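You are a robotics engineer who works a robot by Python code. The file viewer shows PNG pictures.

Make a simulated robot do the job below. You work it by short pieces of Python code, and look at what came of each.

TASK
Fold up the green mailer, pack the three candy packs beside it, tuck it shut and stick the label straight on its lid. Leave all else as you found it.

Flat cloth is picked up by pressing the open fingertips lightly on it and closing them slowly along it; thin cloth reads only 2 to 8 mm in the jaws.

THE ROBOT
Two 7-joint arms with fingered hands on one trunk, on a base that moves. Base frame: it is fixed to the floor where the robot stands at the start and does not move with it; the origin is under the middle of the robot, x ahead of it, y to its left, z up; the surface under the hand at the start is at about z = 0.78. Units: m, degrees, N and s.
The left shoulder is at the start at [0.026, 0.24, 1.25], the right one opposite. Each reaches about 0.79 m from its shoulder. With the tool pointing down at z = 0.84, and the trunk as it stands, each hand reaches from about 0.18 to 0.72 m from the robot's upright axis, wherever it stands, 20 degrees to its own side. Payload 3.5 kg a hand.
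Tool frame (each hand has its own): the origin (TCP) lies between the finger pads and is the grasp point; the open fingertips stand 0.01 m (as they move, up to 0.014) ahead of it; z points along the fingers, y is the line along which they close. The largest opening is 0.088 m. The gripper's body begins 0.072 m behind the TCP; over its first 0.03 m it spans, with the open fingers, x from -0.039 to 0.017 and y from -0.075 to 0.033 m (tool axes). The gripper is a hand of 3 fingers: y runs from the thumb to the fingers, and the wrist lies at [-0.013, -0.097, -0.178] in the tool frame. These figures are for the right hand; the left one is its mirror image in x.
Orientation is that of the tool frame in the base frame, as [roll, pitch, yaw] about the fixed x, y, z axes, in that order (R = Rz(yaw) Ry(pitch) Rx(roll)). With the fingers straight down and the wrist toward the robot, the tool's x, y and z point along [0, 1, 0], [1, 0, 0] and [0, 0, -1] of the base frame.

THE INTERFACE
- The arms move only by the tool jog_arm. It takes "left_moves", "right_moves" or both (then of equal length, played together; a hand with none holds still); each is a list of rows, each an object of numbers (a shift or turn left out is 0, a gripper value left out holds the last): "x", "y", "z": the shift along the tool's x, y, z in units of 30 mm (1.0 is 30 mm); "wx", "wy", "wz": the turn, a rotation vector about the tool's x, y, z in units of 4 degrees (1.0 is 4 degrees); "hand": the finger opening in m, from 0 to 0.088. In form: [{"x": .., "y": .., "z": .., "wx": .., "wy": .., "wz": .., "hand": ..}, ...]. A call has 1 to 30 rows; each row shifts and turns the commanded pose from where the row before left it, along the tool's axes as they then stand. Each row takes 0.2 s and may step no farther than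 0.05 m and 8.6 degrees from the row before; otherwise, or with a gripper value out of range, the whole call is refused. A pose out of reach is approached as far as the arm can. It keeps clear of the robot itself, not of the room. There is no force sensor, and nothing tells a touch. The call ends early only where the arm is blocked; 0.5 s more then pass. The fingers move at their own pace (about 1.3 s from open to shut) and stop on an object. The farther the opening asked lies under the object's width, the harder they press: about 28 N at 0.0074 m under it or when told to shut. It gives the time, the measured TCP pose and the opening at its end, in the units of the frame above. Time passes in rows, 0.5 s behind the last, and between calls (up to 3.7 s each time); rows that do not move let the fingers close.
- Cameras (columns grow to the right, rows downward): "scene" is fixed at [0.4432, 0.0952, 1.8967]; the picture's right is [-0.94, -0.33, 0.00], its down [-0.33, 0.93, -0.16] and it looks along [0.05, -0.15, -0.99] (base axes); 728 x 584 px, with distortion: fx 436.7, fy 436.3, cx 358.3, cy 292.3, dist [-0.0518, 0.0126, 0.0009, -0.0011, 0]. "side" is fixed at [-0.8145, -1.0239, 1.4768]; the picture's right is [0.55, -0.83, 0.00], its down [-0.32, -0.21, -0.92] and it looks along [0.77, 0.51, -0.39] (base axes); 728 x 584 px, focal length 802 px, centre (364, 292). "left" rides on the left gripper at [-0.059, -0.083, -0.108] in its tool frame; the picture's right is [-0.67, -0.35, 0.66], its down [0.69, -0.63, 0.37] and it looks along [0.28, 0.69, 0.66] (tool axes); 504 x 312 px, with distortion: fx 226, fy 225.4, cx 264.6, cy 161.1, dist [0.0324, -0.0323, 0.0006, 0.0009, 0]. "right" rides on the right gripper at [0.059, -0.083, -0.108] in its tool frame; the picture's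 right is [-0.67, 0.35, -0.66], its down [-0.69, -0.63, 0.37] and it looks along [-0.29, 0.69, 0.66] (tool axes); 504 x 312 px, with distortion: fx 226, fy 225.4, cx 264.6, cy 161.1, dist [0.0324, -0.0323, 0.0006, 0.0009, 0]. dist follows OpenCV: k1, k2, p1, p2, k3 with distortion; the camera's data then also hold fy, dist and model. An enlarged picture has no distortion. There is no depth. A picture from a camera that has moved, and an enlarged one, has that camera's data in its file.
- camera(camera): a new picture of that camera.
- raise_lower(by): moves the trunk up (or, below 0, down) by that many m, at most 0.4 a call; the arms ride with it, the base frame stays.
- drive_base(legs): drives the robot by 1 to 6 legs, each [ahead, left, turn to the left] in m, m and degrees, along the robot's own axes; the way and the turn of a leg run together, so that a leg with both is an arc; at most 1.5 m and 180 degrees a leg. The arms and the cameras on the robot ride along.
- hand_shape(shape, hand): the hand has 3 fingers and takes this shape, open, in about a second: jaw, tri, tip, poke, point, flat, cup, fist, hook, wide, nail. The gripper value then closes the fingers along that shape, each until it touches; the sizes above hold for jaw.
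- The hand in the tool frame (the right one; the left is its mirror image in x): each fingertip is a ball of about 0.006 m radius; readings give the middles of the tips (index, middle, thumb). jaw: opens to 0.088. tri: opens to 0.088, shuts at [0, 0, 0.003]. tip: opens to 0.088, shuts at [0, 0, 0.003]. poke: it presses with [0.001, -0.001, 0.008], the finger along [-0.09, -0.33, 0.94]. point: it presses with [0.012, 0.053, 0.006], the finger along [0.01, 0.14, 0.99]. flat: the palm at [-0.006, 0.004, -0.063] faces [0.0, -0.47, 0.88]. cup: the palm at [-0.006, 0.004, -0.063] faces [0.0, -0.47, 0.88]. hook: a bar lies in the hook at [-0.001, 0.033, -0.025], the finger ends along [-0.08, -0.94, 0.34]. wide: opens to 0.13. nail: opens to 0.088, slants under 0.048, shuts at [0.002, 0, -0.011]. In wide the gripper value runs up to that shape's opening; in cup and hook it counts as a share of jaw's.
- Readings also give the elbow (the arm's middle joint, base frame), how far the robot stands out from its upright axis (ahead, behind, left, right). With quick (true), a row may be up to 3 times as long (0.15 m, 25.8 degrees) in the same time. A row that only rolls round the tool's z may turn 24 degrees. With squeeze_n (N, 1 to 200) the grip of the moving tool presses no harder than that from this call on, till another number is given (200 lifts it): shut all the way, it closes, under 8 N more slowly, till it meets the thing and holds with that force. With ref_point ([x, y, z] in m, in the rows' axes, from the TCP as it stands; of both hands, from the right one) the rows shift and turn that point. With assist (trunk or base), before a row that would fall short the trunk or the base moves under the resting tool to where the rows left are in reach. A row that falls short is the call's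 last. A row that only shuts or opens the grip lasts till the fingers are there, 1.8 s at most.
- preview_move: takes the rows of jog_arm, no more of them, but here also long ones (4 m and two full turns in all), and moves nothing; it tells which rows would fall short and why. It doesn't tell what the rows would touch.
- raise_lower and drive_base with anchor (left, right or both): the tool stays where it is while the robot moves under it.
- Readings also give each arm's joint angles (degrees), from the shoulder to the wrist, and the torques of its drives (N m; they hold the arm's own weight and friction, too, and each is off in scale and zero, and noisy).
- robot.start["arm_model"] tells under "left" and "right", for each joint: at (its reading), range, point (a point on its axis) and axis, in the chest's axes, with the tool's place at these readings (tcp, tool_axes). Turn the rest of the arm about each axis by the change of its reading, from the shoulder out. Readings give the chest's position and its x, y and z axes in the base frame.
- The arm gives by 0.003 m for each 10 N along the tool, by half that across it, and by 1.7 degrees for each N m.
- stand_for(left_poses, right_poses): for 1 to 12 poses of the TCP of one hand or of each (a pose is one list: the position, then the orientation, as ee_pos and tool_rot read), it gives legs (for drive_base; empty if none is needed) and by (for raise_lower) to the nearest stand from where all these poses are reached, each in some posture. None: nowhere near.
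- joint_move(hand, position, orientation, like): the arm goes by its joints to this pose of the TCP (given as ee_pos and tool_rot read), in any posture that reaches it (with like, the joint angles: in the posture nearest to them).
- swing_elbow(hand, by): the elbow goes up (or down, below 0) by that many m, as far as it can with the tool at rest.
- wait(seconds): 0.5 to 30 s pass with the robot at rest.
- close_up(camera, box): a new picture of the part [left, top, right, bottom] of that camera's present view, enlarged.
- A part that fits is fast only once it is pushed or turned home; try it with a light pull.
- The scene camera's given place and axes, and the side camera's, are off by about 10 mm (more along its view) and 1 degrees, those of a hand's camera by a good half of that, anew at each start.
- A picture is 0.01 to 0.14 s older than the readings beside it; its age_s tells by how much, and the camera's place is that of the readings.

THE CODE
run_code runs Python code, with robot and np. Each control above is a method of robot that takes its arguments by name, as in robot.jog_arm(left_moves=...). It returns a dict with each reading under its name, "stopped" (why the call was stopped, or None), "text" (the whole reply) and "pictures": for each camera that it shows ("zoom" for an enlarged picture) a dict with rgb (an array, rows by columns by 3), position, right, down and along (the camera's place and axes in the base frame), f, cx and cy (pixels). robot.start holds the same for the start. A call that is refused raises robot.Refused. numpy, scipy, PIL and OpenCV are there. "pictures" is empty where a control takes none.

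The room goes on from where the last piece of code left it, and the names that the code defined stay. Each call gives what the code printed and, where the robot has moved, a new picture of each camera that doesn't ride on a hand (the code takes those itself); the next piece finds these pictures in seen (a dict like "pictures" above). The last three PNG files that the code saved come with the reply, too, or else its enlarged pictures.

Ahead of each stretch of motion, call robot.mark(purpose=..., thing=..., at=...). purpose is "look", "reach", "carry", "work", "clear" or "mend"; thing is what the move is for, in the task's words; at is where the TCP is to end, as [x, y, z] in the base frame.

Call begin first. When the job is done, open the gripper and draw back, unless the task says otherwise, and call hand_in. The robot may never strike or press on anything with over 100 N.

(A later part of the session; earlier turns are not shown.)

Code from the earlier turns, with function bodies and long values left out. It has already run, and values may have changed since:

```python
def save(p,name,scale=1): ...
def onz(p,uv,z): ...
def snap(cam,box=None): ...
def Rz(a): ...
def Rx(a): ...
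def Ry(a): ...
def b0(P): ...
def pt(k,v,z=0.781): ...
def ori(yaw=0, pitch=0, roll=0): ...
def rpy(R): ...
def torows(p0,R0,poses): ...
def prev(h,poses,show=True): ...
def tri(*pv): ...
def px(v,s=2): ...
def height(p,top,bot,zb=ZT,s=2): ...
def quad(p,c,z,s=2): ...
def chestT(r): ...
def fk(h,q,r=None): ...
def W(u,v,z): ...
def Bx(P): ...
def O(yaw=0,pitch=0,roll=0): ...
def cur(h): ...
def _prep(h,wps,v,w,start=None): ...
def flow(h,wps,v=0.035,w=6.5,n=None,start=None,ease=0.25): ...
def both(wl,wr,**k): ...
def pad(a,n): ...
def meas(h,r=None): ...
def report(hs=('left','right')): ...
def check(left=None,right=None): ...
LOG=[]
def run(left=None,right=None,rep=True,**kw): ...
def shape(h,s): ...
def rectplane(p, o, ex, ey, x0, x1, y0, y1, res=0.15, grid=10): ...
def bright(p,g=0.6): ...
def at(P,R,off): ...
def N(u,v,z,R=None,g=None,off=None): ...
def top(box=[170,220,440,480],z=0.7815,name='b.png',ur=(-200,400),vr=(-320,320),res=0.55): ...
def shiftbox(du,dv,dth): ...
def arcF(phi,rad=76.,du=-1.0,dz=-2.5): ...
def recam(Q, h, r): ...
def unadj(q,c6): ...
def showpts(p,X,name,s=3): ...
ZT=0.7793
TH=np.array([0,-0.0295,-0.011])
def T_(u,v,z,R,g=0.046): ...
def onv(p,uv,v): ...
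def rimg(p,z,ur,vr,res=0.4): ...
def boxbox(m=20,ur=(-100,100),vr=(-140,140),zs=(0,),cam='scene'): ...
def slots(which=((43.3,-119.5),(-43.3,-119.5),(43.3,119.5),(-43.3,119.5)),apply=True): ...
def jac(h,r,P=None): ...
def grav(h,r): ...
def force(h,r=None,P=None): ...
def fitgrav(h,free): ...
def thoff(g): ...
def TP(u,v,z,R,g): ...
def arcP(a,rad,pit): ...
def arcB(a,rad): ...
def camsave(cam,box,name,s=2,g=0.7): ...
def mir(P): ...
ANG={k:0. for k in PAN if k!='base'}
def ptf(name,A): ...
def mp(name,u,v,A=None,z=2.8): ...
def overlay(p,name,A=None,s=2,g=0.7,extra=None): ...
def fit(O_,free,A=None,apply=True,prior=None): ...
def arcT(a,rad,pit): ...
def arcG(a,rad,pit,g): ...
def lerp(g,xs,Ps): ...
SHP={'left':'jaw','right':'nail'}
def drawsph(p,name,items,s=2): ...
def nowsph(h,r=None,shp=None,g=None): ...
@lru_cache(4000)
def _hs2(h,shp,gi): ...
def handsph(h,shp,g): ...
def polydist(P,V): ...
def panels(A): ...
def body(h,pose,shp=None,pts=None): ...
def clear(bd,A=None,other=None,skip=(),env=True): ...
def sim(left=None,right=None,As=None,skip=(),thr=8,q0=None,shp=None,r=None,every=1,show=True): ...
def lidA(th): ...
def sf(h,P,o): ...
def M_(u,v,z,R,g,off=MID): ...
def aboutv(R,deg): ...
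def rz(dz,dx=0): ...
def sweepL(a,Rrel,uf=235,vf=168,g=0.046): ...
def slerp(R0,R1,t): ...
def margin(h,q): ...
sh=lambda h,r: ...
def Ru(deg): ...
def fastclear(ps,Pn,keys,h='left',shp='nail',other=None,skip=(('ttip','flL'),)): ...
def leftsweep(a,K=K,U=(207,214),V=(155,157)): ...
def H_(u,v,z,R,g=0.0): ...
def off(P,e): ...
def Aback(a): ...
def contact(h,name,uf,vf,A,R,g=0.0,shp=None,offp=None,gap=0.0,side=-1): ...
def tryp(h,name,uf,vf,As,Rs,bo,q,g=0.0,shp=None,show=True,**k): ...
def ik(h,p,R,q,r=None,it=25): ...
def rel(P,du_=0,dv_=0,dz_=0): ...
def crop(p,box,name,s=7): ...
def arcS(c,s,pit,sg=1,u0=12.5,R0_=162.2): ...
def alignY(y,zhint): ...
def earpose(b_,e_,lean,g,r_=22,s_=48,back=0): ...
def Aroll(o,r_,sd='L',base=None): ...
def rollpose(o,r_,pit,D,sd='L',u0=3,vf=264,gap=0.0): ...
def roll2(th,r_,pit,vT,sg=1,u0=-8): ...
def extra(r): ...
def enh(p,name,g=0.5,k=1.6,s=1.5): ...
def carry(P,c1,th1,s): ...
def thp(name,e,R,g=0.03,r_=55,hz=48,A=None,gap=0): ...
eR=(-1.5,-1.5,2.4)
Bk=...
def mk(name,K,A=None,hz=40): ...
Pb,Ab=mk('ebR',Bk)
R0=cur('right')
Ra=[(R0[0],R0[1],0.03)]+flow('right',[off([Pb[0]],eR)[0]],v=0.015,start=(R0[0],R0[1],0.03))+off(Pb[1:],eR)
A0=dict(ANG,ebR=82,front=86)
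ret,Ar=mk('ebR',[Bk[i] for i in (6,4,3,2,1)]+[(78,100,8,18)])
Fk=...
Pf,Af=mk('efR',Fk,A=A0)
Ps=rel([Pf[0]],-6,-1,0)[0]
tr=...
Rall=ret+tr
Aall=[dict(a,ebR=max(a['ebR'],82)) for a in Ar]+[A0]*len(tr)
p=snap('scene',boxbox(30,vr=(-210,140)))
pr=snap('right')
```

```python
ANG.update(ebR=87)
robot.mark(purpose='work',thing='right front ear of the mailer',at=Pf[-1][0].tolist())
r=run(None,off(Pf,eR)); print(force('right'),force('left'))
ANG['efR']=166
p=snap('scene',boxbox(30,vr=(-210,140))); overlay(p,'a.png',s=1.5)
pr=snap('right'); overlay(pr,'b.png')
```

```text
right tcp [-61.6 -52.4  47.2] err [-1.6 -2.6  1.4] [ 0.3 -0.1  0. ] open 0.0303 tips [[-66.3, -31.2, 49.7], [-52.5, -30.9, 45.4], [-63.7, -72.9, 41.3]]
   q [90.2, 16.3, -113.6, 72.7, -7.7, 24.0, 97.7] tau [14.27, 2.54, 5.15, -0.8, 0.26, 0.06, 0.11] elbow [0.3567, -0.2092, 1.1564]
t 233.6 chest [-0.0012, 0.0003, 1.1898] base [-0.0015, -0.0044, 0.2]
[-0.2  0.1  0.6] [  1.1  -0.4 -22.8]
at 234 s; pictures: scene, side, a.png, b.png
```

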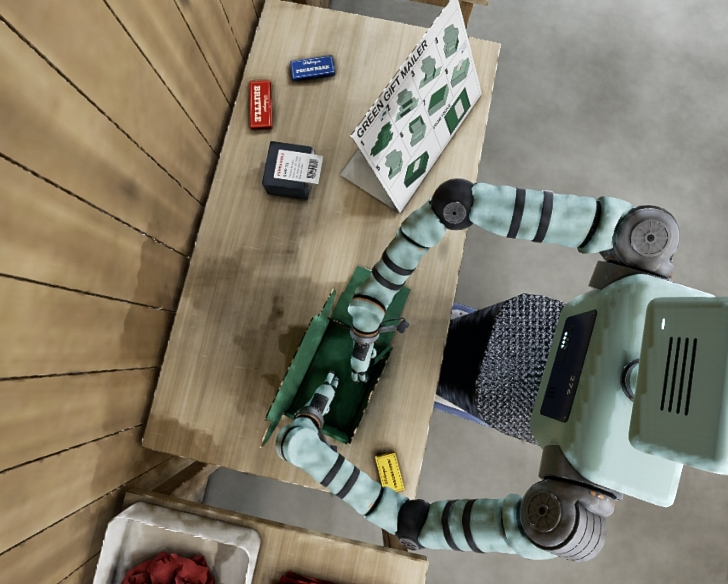

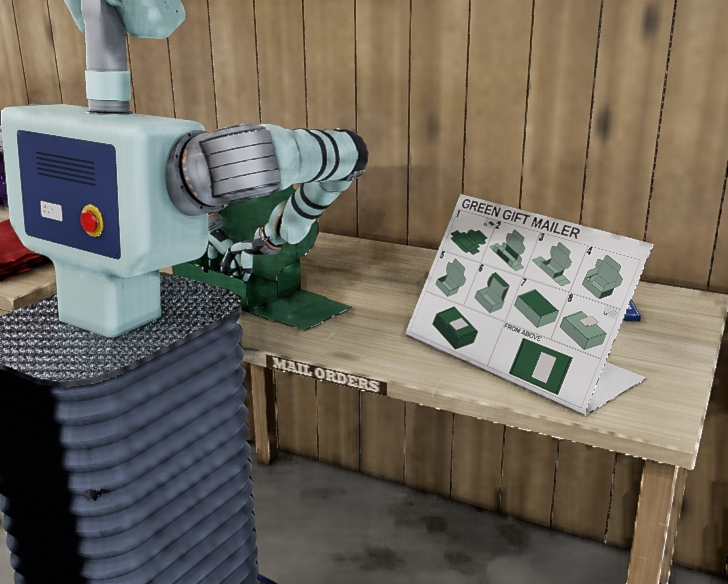

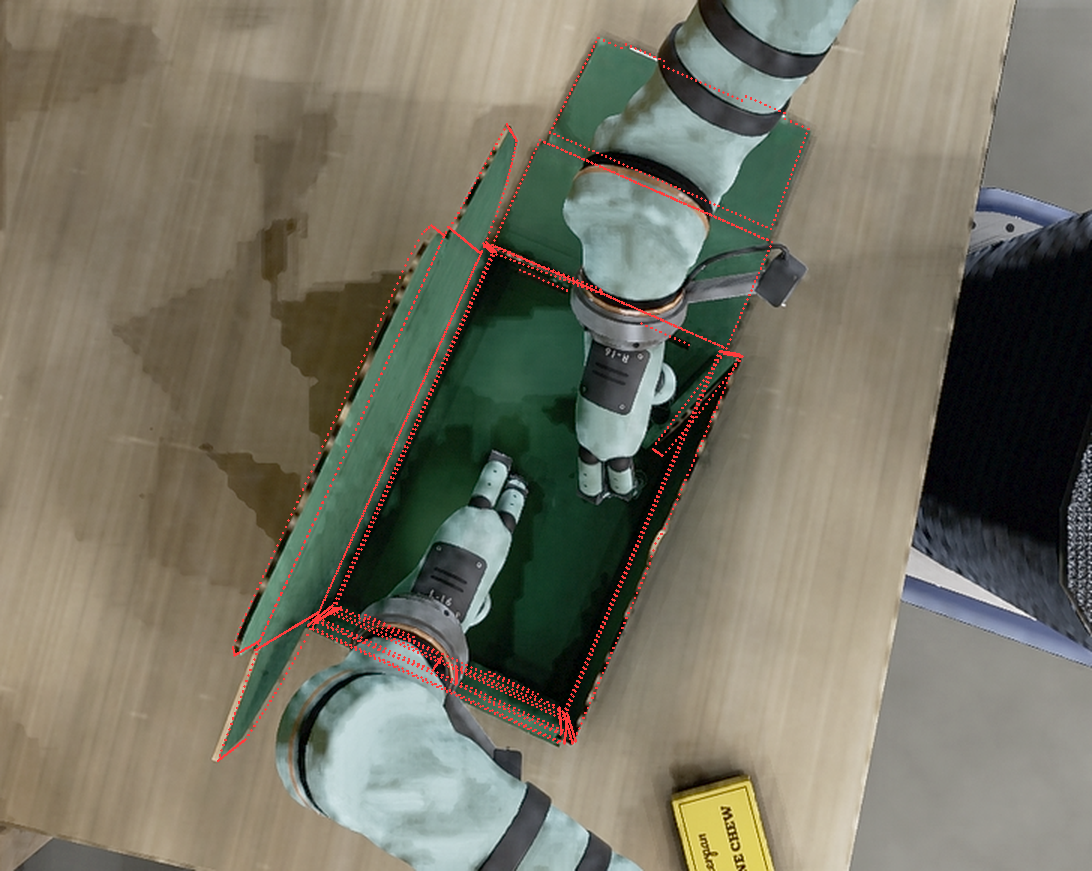

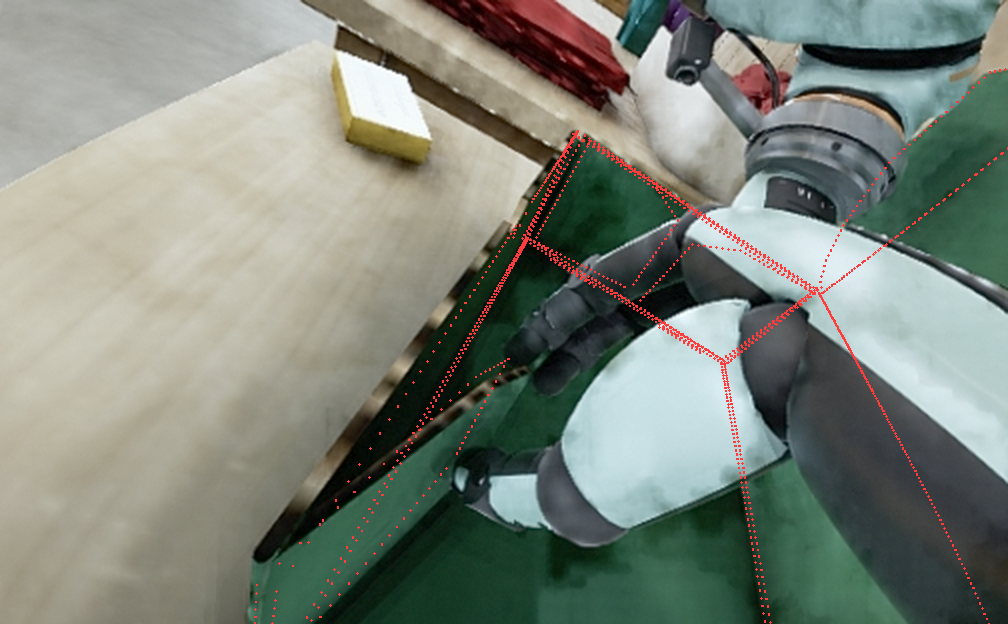

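```python
for i,r_ in enumerate(LOG[-45:]):
    p_,R_=meas('left',r_); th=p_+R_@TH
    pit=np.degrees(np.arcsin(R_[2,1])); yaw=np.degrees(np.arctan2(R_[1,1],R_[0,1]))
    print(len(LOG)-45+i,r_['time_s'],np.round((th-[0,0,ZT])*1000,1),round(pit,1),round(yaw,1),r_['left_gripper_width'])
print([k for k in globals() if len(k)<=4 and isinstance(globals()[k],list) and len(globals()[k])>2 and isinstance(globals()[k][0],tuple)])
import linecache
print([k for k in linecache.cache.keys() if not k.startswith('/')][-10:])
```

```text
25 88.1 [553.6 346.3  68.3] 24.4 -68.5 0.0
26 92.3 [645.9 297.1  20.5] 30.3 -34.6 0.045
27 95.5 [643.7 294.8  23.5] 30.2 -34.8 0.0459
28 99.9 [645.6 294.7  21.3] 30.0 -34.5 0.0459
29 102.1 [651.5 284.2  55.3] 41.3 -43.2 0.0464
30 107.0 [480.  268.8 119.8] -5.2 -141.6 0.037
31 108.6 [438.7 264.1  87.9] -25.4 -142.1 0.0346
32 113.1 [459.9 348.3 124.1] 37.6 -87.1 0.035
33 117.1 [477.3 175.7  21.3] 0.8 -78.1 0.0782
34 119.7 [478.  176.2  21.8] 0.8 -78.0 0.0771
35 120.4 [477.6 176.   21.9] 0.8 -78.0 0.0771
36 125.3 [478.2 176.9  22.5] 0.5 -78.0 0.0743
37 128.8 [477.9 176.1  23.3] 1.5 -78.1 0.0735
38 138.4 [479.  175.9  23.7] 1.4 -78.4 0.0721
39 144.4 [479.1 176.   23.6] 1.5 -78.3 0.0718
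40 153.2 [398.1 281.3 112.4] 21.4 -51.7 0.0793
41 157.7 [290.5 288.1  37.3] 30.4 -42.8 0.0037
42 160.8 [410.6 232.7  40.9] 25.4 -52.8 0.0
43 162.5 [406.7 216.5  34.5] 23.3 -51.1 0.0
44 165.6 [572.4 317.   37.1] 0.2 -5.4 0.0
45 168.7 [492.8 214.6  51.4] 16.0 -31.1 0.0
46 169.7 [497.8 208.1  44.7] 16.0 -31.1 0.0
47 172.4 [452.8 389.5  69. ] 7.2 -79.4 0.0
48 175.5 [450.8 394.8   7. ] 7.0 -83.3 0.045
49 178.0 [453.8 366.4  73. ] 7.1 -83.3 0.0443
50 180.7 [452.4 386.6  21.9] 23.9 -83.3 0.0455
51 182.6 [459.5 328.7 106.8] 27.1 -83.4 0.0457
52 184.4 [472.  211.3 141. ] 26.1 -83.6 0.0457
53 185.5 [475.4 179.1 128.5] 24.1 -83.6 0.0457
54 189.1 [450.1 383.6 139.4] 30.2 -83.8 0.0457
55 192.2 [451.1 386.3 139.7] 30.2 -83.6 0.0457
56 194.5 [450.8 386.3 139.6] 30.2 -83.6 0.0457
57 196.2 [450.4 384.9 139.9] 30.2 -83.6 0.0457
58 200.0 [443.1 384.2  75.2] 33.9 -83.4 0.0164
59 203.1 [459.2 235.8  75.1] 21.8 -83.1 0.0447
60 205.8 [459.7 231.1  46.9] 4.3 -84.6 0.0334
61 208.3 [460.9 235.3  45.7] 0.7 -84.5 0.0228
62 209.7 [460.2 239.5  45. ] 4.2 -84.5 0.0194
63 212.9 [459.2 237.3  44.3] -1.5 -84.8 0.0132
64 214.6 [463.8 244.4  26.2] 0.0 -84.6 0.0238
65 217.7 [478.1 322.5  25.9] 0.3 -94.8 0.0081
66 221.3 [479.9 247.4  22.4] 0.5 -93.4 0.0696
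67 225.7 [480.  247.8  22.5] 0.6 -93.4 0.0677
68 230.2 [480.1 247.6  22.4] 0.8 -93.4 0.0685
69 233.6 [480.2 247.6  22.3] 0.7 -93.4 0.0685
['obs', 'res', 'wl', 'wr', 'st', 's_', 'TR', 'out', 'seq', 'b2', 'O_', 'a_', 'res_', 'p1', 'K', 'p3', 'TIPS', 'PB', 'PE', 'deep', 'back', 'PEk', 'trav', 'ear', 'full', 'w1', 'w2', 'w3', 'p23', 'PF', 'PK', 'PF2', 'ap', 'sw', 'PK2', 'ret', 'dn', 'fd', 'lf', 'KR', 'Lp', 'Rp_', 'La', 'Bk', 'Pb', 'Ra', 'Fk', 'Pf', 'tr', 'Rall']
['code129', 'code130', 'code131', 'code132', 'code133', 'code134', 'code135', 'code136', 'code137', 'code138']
at 234 s; pictures: none, as the robot has not moved
```

```python
ret=[Pf[i] for i in (12,10,9,8,7)]+[thp('efR',76,aboutv(O(78,10),0),hz=44,A=A0)[0]]
R10=O(90,10); pre=T_(12.5,-298,40,R10)
tr=flow('right',[(W(-26,-128,75),O(80,10),0.03),(W(-18,-150,100),O(83,10),0.035),(W(0,-215,80),O(87,10),0.045),(pre[0],R10,0.055)],start=ret[-1],v=0.035)
A1=dict(ANG,efR=87)
sim(None,ret+tr,[dict(A1,efR=e) for e in(151,129,115,100,87,87)]+[A1]*len(tr),skip=[('l','*','base'),('l','*','table'),('r','ttip','efR'),('r','thumb','efR')],thr=10)
sim(None,[(pre[0],R10,0.088),T_(12.5,-295,12,R10),T_(12.5,-280,22,O(90,24)),arcS(19,11.3,32,-1,R0_=159.2),arcS(47,19,27,-1,R0_=159.2),arcS(76,24,30,-1,R0_=159.2),arcS(105,26,25,-1,R0_=159.2)],A1,skip=[('l','*','base'),('l','*','table')]+[('r','*',k) for k in('inR','topR','outR')],thr=60,shp={'right':'nail'})
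print(check(None,off(ret+tr,eR)))
```

```text
{'left': [34.0, 34.0, -21.0, 71.0, 108.0, -99.0, -50.0], 'right': [80.0, 49.0, -109.0, 88.0, -21.0, 24.0, 77.0]}
0  L ring/inL:14 ring/topL:14 ring/outL:14 ring/ebL:19 R ttip/table:17
1  L ring/inL:14 ring/topL:14 ring/outL:14 ring/ebL:19 R ttip/table:4
2  L ring/inL:14 ring/topL:14 ring/outL:14 ring/ebL:19 R ttip/table:15 wrist/card:48
3  L ring/inL:14 ring/topL:14 ring/outL:14 ring/ebL:19 R thumb/table:43 wrist/card:50
4  L ring/inL:14 ring/topL:14 ring/outL:14 ring/ebL:19 R middle/flR:48
5  L ring/inL:14 ring/topL:14 ring/outL:14 ring/ebL:19 R palm/flR:45 middle/lid:51
6  L ring/inL:14 ring/topL:14 ring/outL:14 ring/ebL:19 R ring/flR:22 ring/lid:40 ring/tuck:43 thumb/ebR:56
{'left': [34.0, 34.0, -21.0, 71.0, 108.0, -99.0, -50.0], 'right': [87.0, 30.0, -98.0, 80.0, -10.0, 17.0, 84.0]}
True
at 234 s; pictures: scene, side
```

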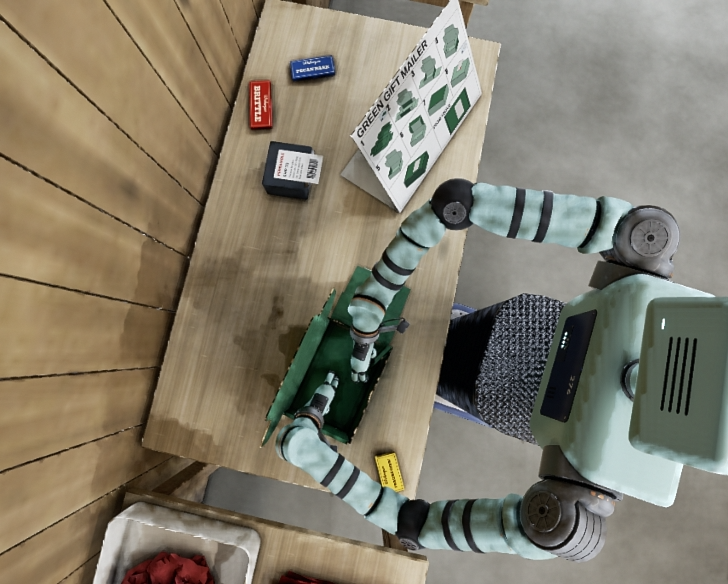

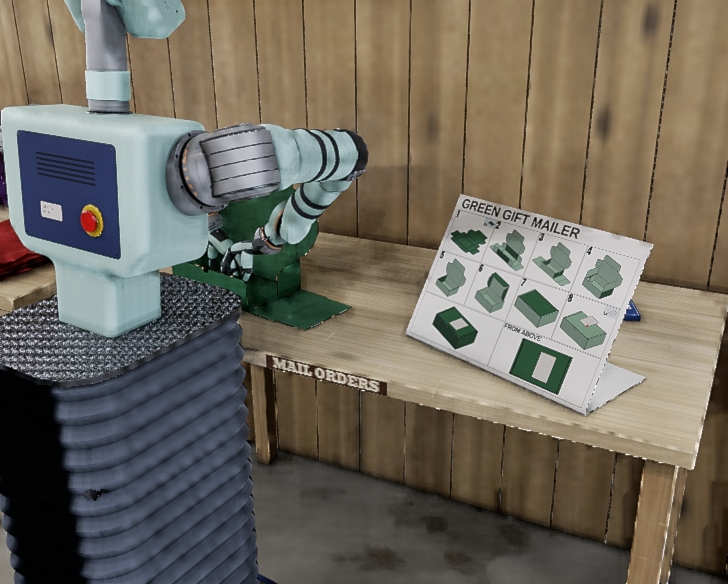

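```python
robot.mark(purpose='reach',thing='green mailer, right side wall',at=T_(12.5,-293,9,R10)[0].tolist())
run(None,off(ret+tr,eR),rep=False); shape('right','nail'); SHP['right']='nail'
dn=[T_(12.5,-297,z,R10) for z in(36,28,20)]+[T_(12.5,-295,14,R10),T_(12.5,-293.5,10,R10)]
run(None,off(dn,eR)); ANG.update(efR=87)
p=snap('scene',boxbox(30,vr=(-290,140))); overlay(p,'a.png',s=1.5)
pr=snap('right'); overlay(pr,'b.png',s=2.2)
pm=meas('right'); print(np.round(Bx(pm[0]+pm[1]@TH),1))
```

```text
[[-0.0003, 0.0493, 0.0021], [-0.0078, -0.0034, -0.0379], [0.0, -0.0494, 0.0011]] 0.0813
right tcp [  13.4 -261.7    3. ] err [-0.6 -0.6  1.1] [ 0.4 -0.1  0.1] open 0.0457 tips [[13.2, -236.0, 19.2], [21.1, -271.5, 41.5], [13.3, -292.6, 8.5]]
   q [76.4, 45.9, -108.6, 83.1, -18.1, 24.1, 71.6] tau [13.87, 4.17, 5.09, 0.04, 0.26, -0.08, 0.14] elbow [0.3202, -0.3724, 1.1421]
t 239.9 chest [-0.001, -0.001, 1.1905] base [-0.0015, -0.0044, 0.2]
[  13.4 -292.7    8.5]
at 240 s; pictures: scene, side, a.png, b.png
```

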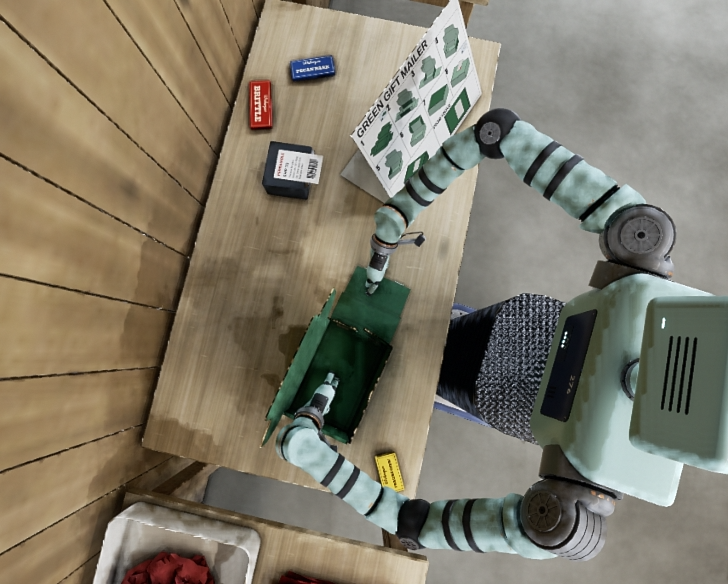

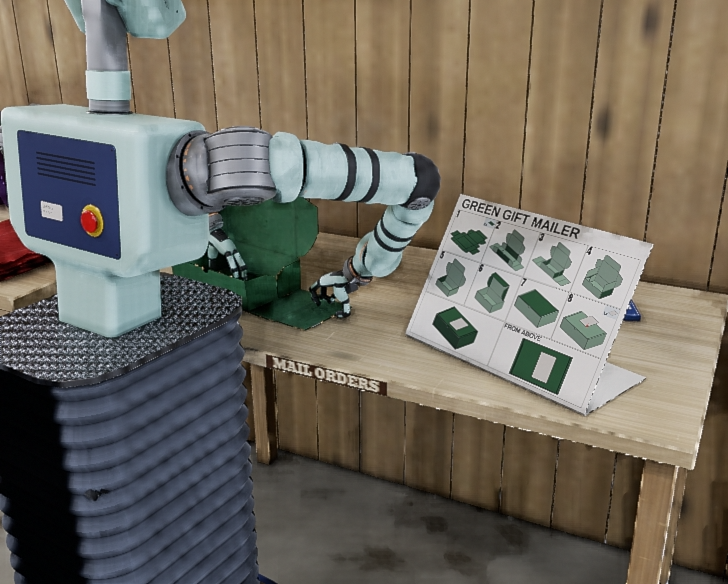

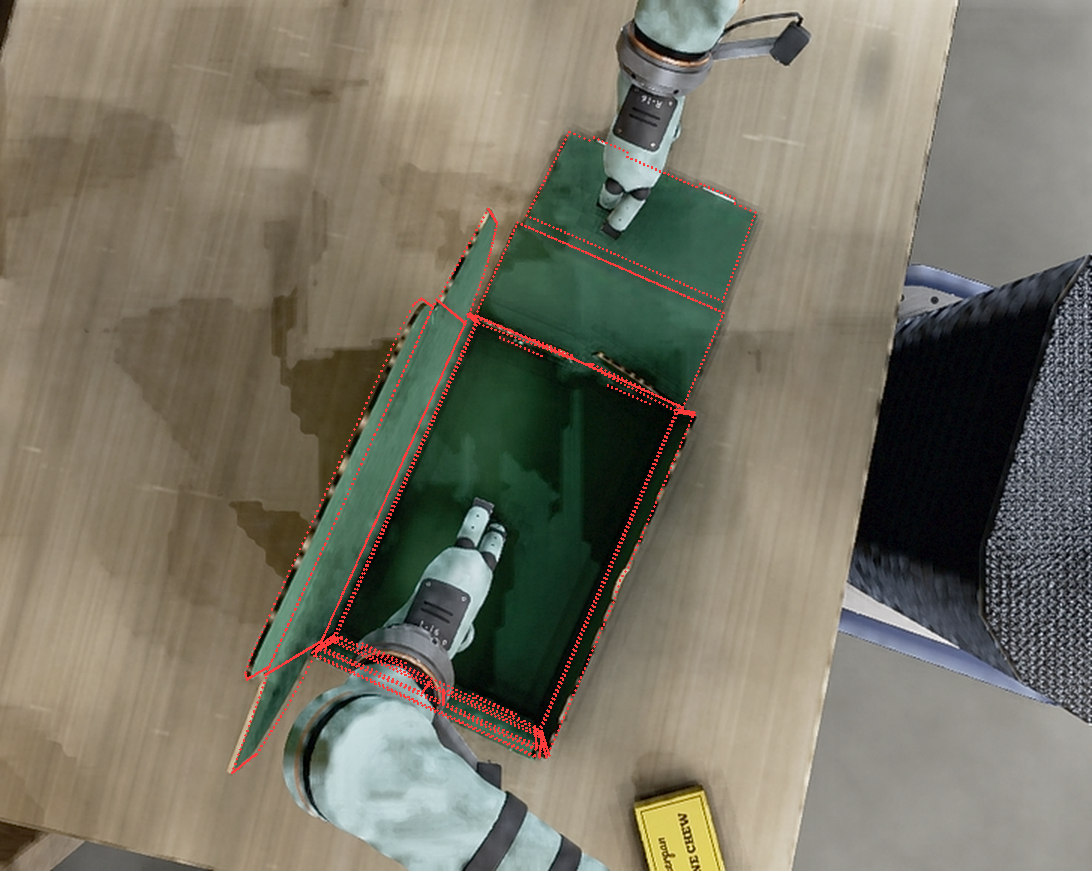

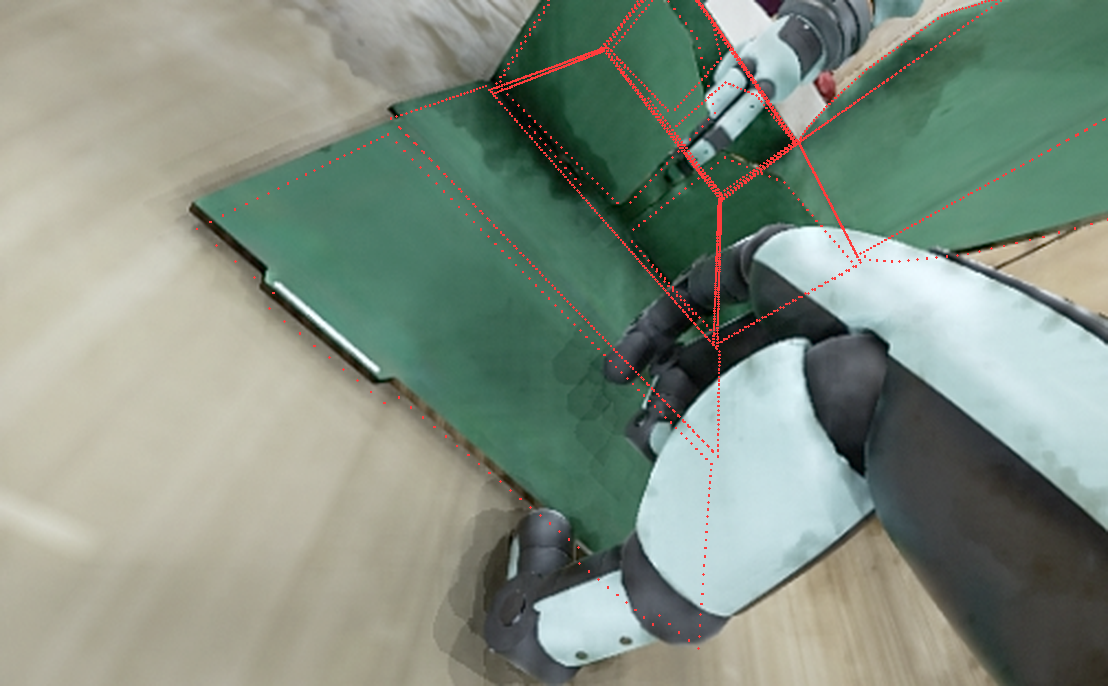

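```python
pz=snap('right',[70,70,300,290]); save(bright(pz,0.7),'b.png',2)
for z in (2.8,5,7): print(z,np.round(Bx(onz(pr,px([(193,203),(392,378),(530,495),(390,108)],2.2),ZT+z/1000)),1)[:,:2].tolist())
ps=snap('side',[290,270,380,340]); overlay(ps,'a.png',s=1.4)
```

```text
2.8 [[-80.1, -276.6], [-31.6, -277.9], [10.3, -278.0], [-86.0, -198.4]]
5 [[-79.0, -278.5], [-31.7, -279.7], [9.1, -279.8], [-84.7, -202.3]]
7 [[-78.1, -280.1], [-31.9, -281.4], [8.0, -281.5], [-83.7, -205.7]]
at 240 s; pictures: b.png, a.png
```

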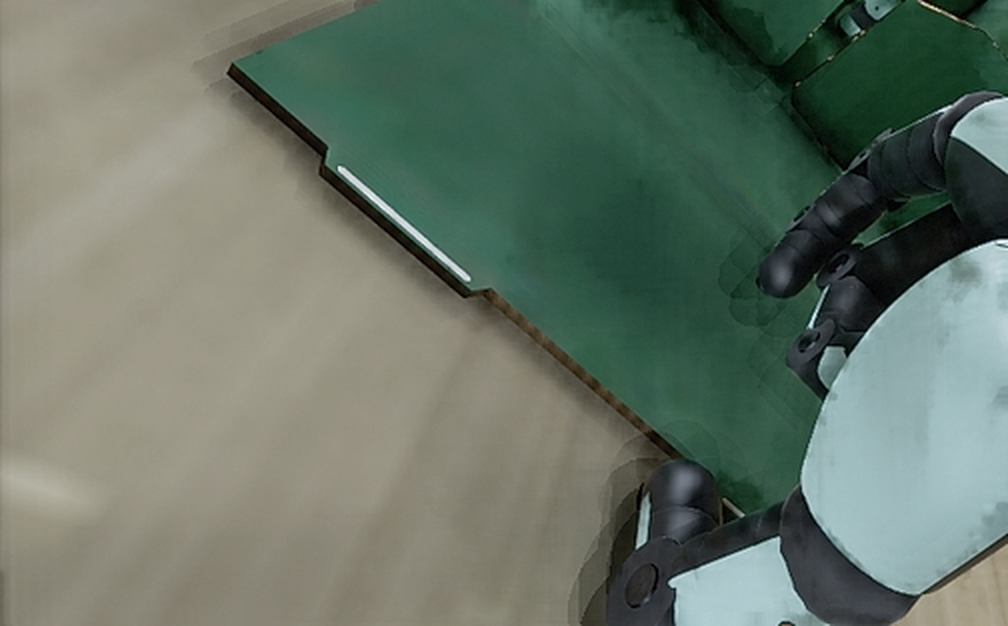

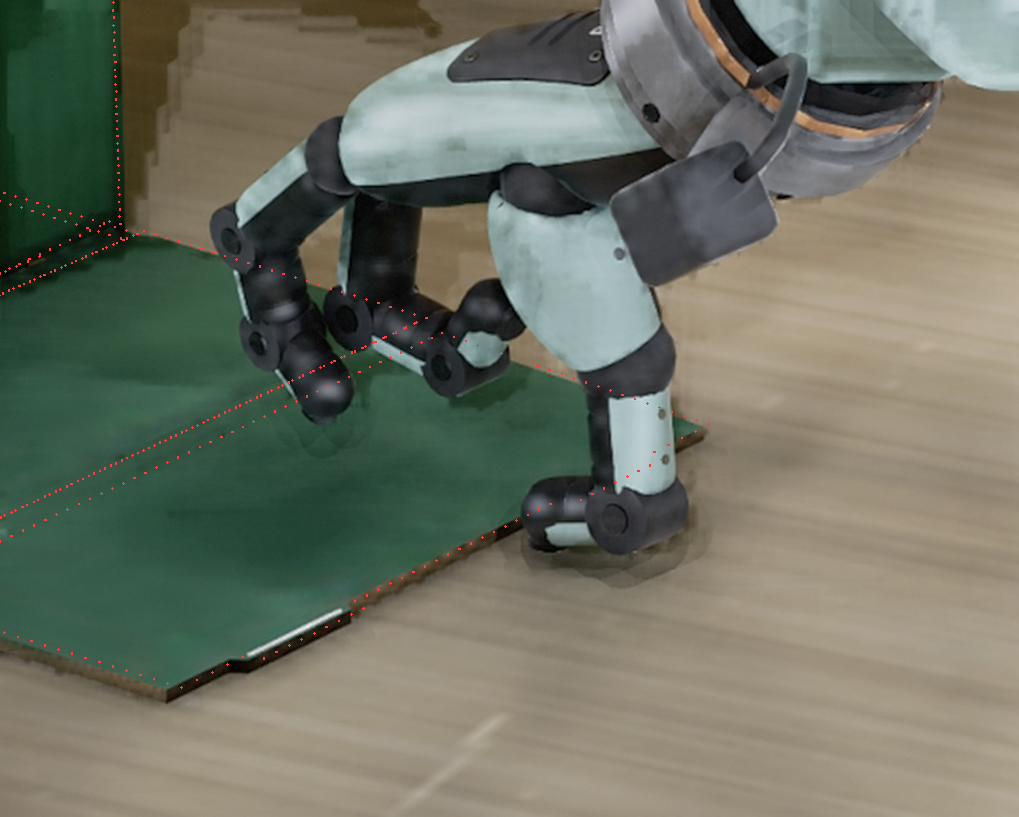

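```python
e2=(-0.6,-0.6,1.1)
fd=[T_(12.5,-288.5,6.2,R10),T_(12.5,-284.5,6.2,R10),T_(12.5,-281.5,6.2,R10),T_(12.5,-279.5,6.4,R10)]
lf=[T_(12.5,-279.3,10.2,O(90,13)),T_(12.5,-278.9,16.2,O(90,18)),T_(12.5,-278.0,23.2,O(90,24))]
robot.mark(purpose='work',thing='green mailer, raise the right side wall',at=lf[-1][0].tolist())
run(None,off(fd+lf,e2)); print(force('right'),force('left'))
ps=snap('side',[270,260,380,340]); overlay(ps,'a.png',dict(ANG,outR=2,topR=5,inR=5),s=1.4)
pz=snap('right',[70,70,300,290]); save(bright(pz,0.7),'b.png',2)
```

```text
right tcp [  13.6 -252.2   26.3] err [ 0.5 -6.2  2.3] [-0.  -0.2 -0.1] open 0.0463 tips [[13.4, -230.2, 48.7], [21.2, -270.8, 61.4], [12.4, -284.6, 24.6]]
   q [65.2, 49.3, -93.8, 82.0, -16.4, 33.2, 58.3] tau [14.3, -1.92, 8.02, 3.48, 1.09, 0.78, 0.14] elbow [0.2959, -0.4041, 1.1031]
t 241.7 chest [-0.0011, -0.0027, 1.19] base [-0.0015, -0.0044, 0.2]
[ 0.  11.9  0.1] [  1.1  -3.5 -21.9]
at 242 s; pictures: scene, side, a.png, b.png
```

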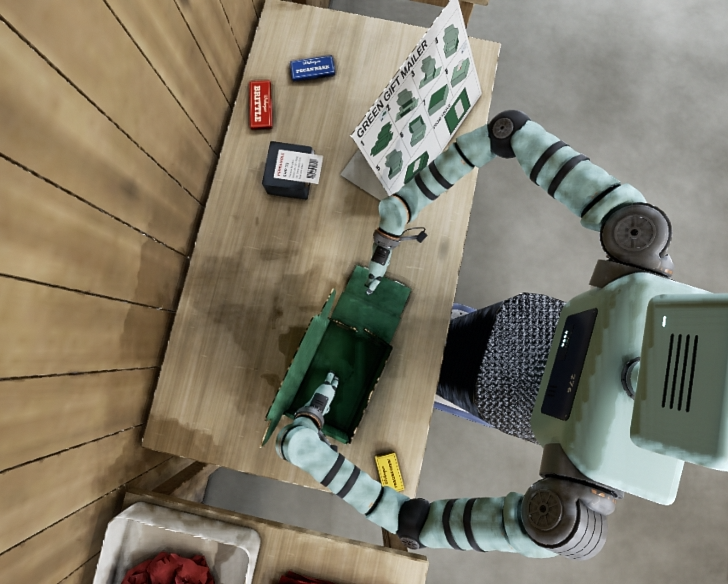

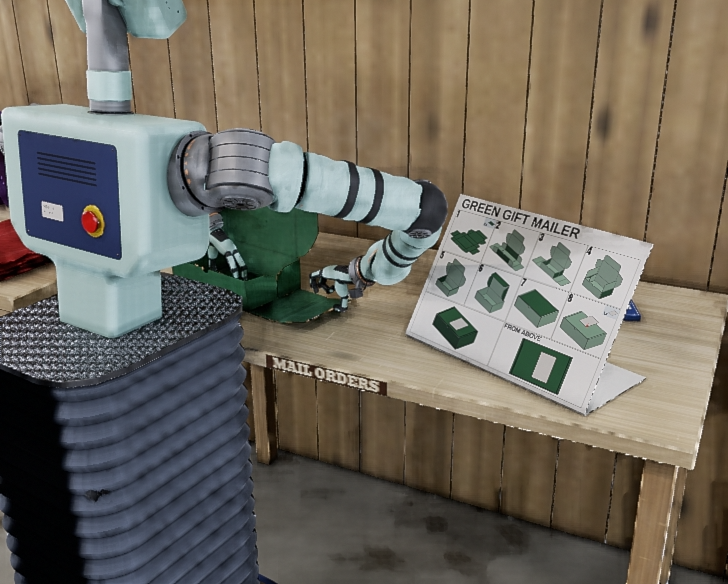

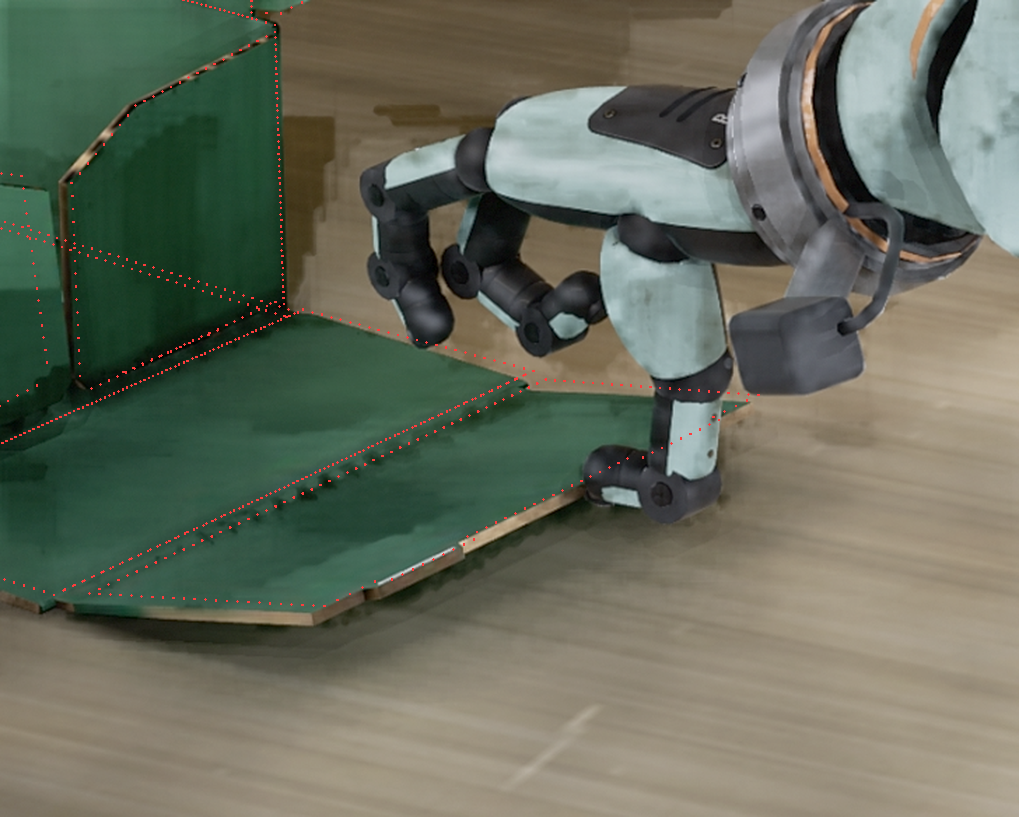

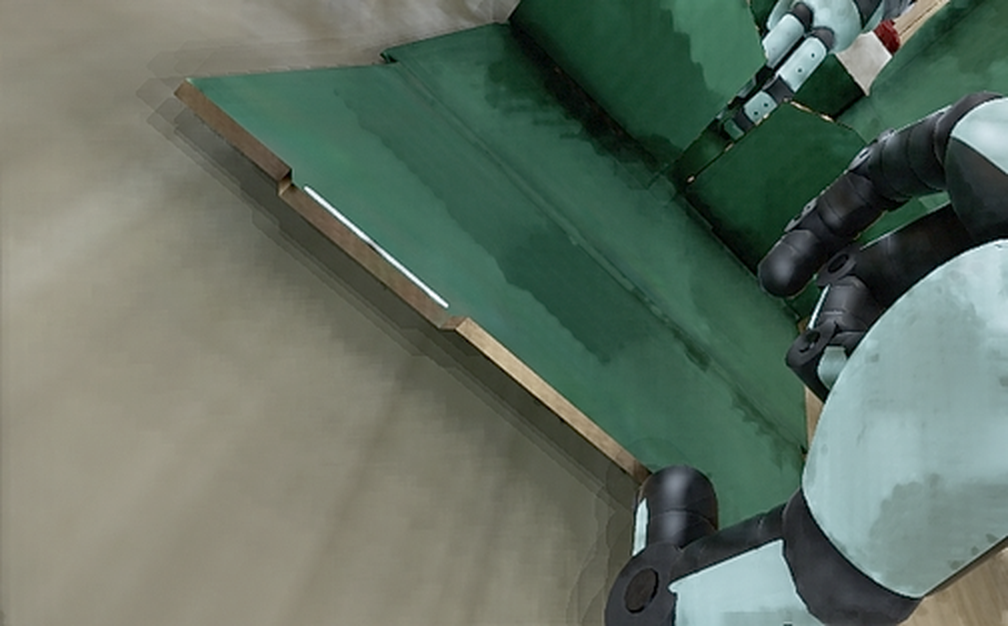

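```python
aS=lambda *k: arcS(*k,sg=-1,R0_=159.0)
P=[aS(*k) for k in[(9.5,7.3,27),(13,9.3,30),(18,11.6,32),(25,13.6,32),(32,15.6,31),(40,17.6,29),(47,19,27)]]
run(None,off(P,e2)); print(force('right'),force('left'))
A3=dict(ANG,outR=40,topR=9,inR=9)
ps=snap('side',[230,200,380,340]); overlay(ps,'a.png',A3,s=1.4)
pr=snap('right'); overlay(pr,'b.png',A3,s=2.2)
```

```text
right tcp [  11.9 -192.3  108.6] err [-1.2 -1.7  2.3] [ 0.3 -0.1 -0.4] open 0.0454 tips [[11.9, -171.7, 132.2], [19.5, -212.9, 142.6], [11.3, -223.4, 105.2]]
   q [74.9, 49.8, -94.1, 91.6, -12.4, 25.4, 68.6] tau [14.1, 4.19, 6.07, 0.35, 0.26, 0.07, 0.09] elbow [0.3145, -0.3876, 1.146]
t 243.6 chest [-0.0003, -0.0004, 1.1905] base [-0.0015, -0.0044, 0.2]
[ 0.4 -1.   1.5] [  0.9  -2.7 -22.2]
at 244 s; pictures: scene, side, a.png, b.png
```

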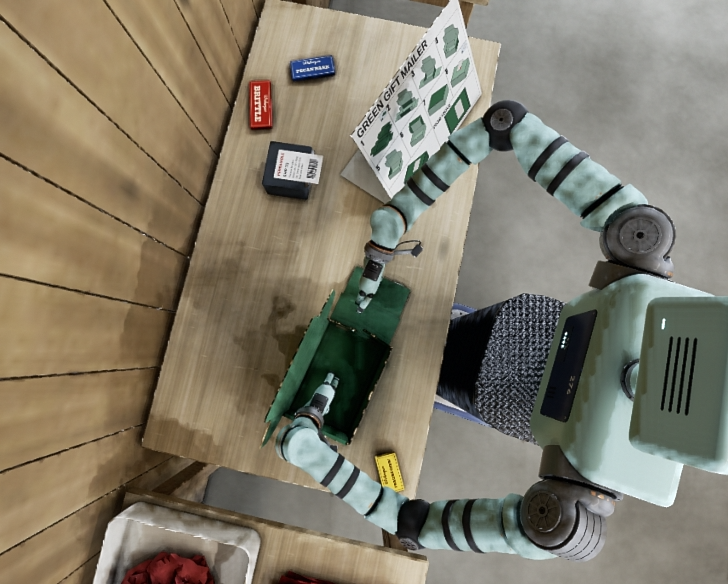

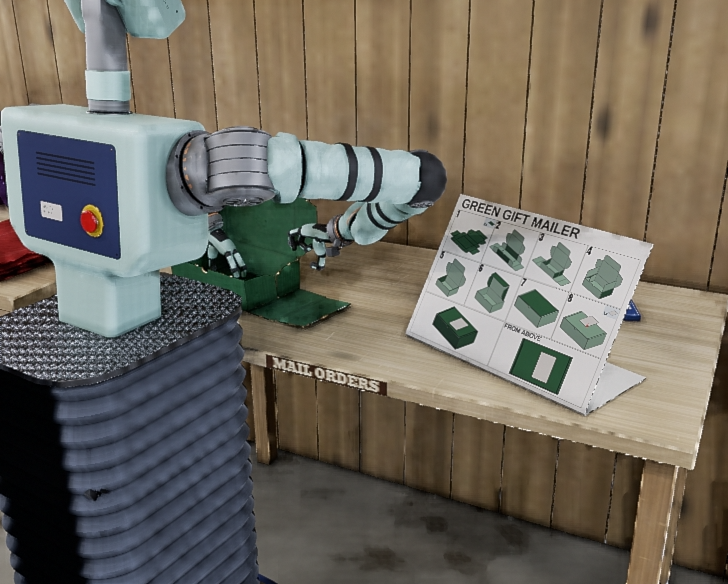

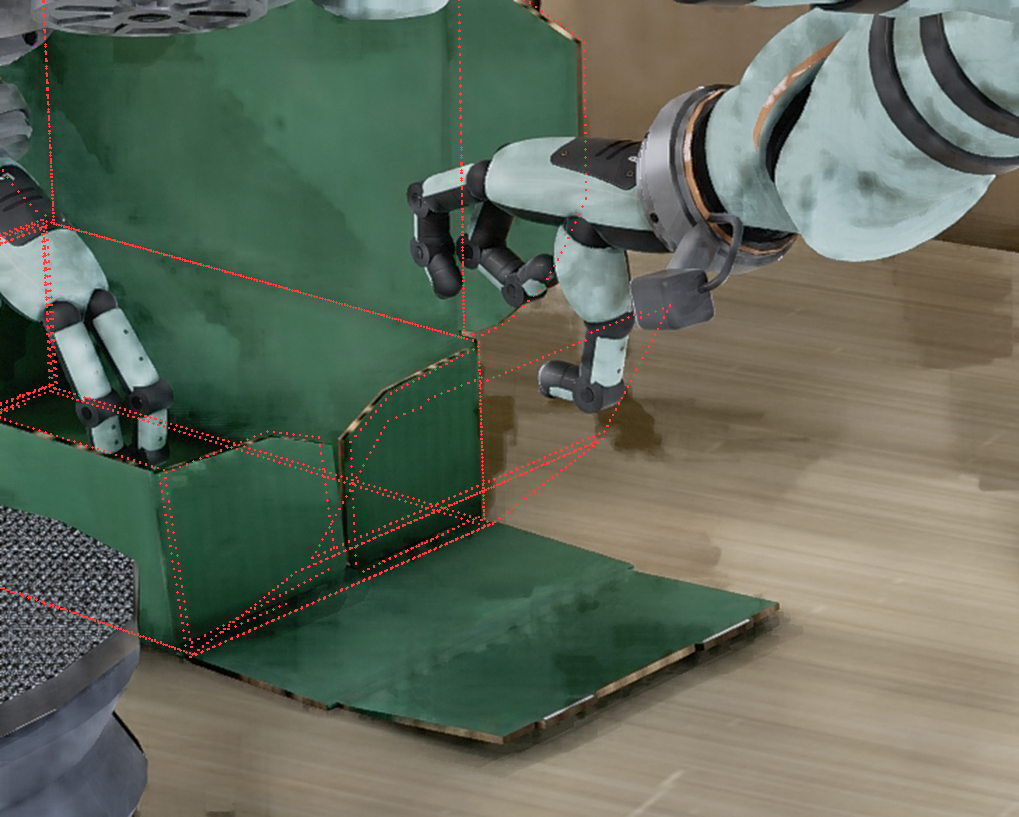

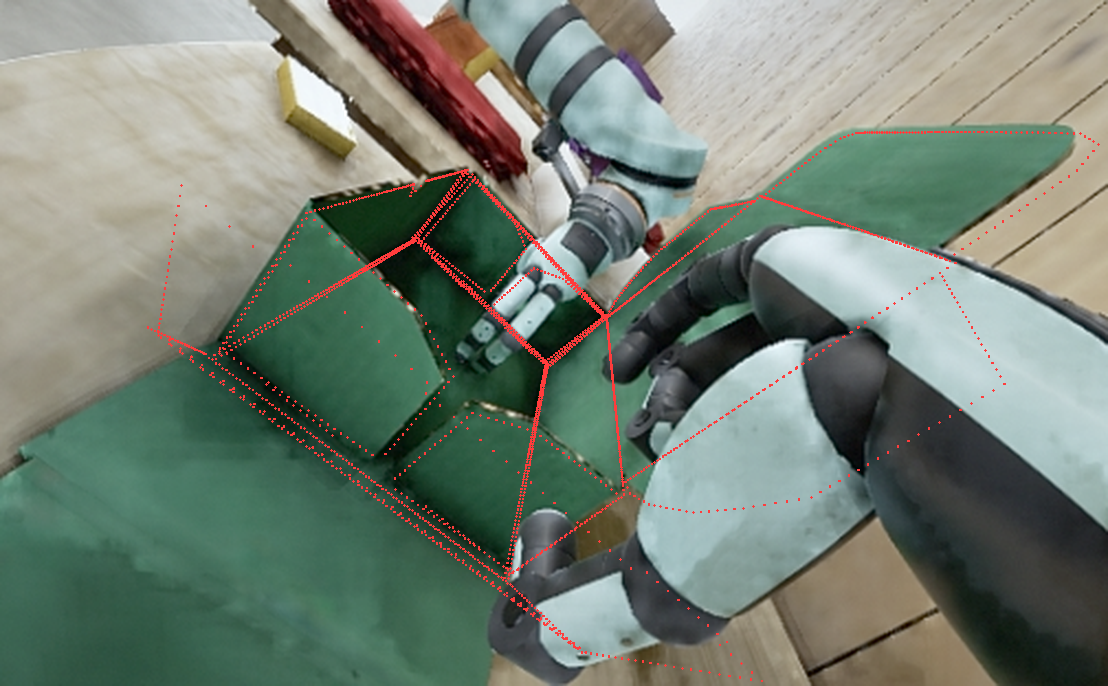

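```python
ps=snap('side',[270,280,370,340]); overlay(ps,'a.png',dict(ANG,topR=2.5,inR=2.5),s=1.6)
p=snap('scene',[320,250,420,350]); overlay(p,'b.png',dict(ANG,topR=2.5,inR=2.5),s=1.6)
```

```text
at 244 s; pictures: a.png, b.png
```

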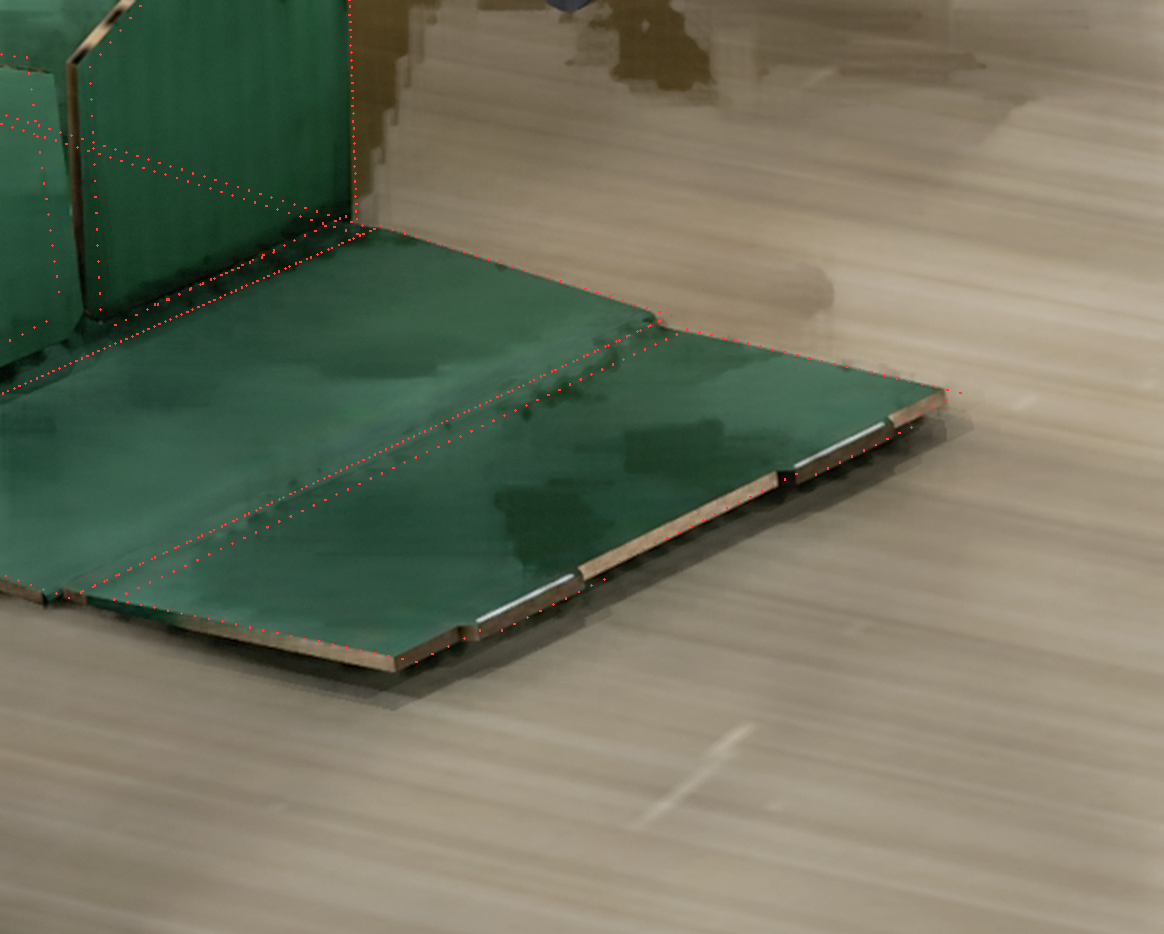

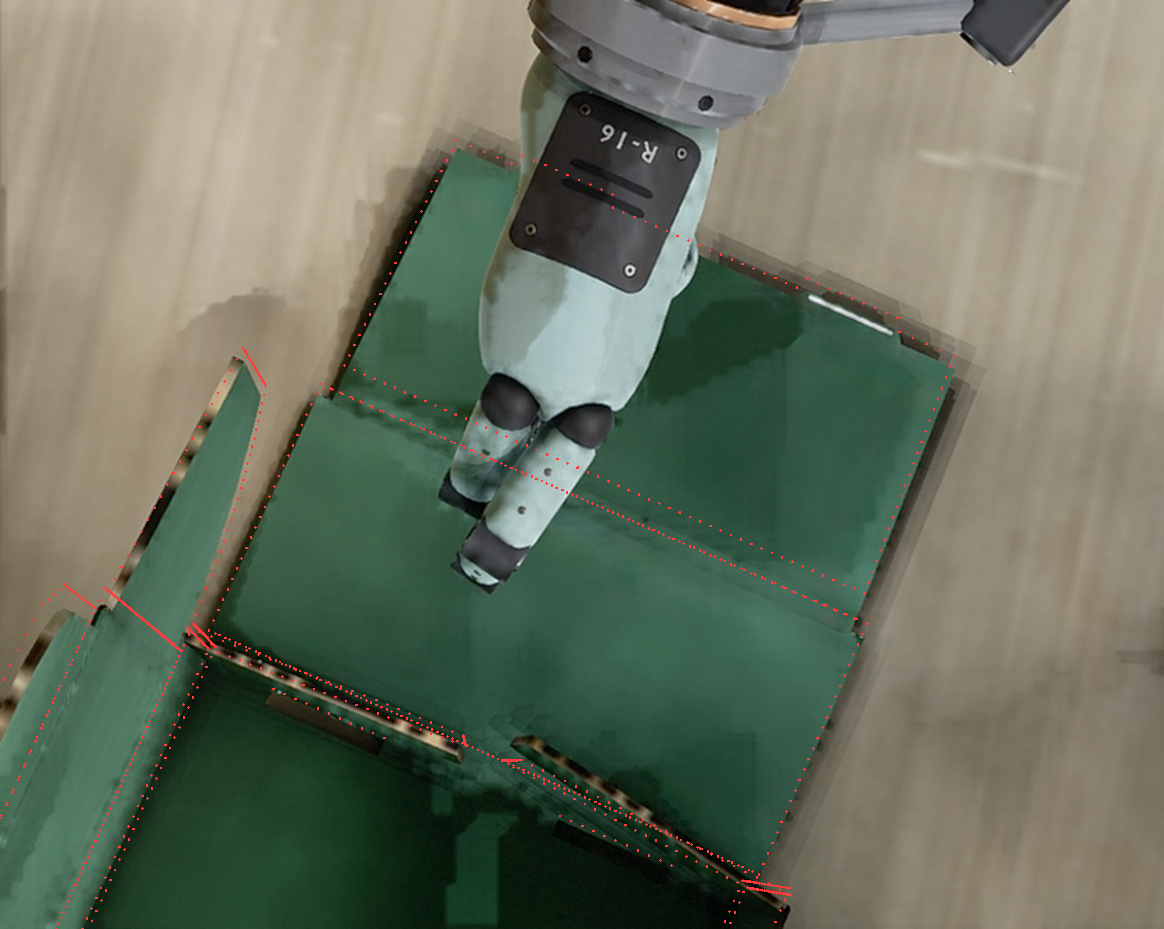

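```python
shiftbox(0,2,0); ANG.update(topR=2.5,inR=2.5,efR=81,ebR=88)
dn=flow('right',off([T_(12.5,-275,62,O(90,16)),T_(12.5,-294,26,R10),T_(12.5,-292,10,R10)],e2),v=0.028)
fd=[T_(12.5,-289,6.2,R10),T_(12.5,-284.5,6.1,R10),T_(12.5,-281,6.1,O(90,11)),T_(12.5,-278.5,6.6,O(90,13))]
lf=[T_(12.5,-277.5,9.5,O(90,16)),T_(12.5,-276.5,15,O(90,20)),T_(12.5,-275,22,O(90,25))]
robot.mark(purpose='mend',thing='green mailer, right side wall (catch its edge again)',at=lf[-1][0].tolist())
run(None,dn+off(fd+lf,e2)); print(force('right'),force('left'))
ps=snap('side',[270,260,380,340]); overlay(ps,'a.png',dict(ANG,outR=3,topR=7,inR=7),s=1.4)
pz=snap('right',[70,70,300,290]); save(bright(pz,0.7),'b.png',2)
```

```text
right tcp [  13.4 -245.3   26.1] err [ 0.3 -2.3  2.7] [ 0.1 -0.3 -0.1] open 0.0454 tips [[13.2, -223.7, 48.9], [21.0, -264.6, 60.9], [12.7, -276.7, 23.1]]
   q [63.3, 47.8, -91.3, 80.6, -18.3, 33.9, 58.8] tau [12.91, 4.07, 5.83, 0.34, 0.4, 0.11, 0.07] elbow [0.2939, -0.3968, 1.0935]
t 246.6 chest [-0.0015, -0.0009, 1.1919] base [-0.0015, -0.0044, 0.2]
[0.7 0.2 0.5] [  1.5  -1.4 -21.8]
at 247 s; pictures: scene, side, a.png, b.png
```

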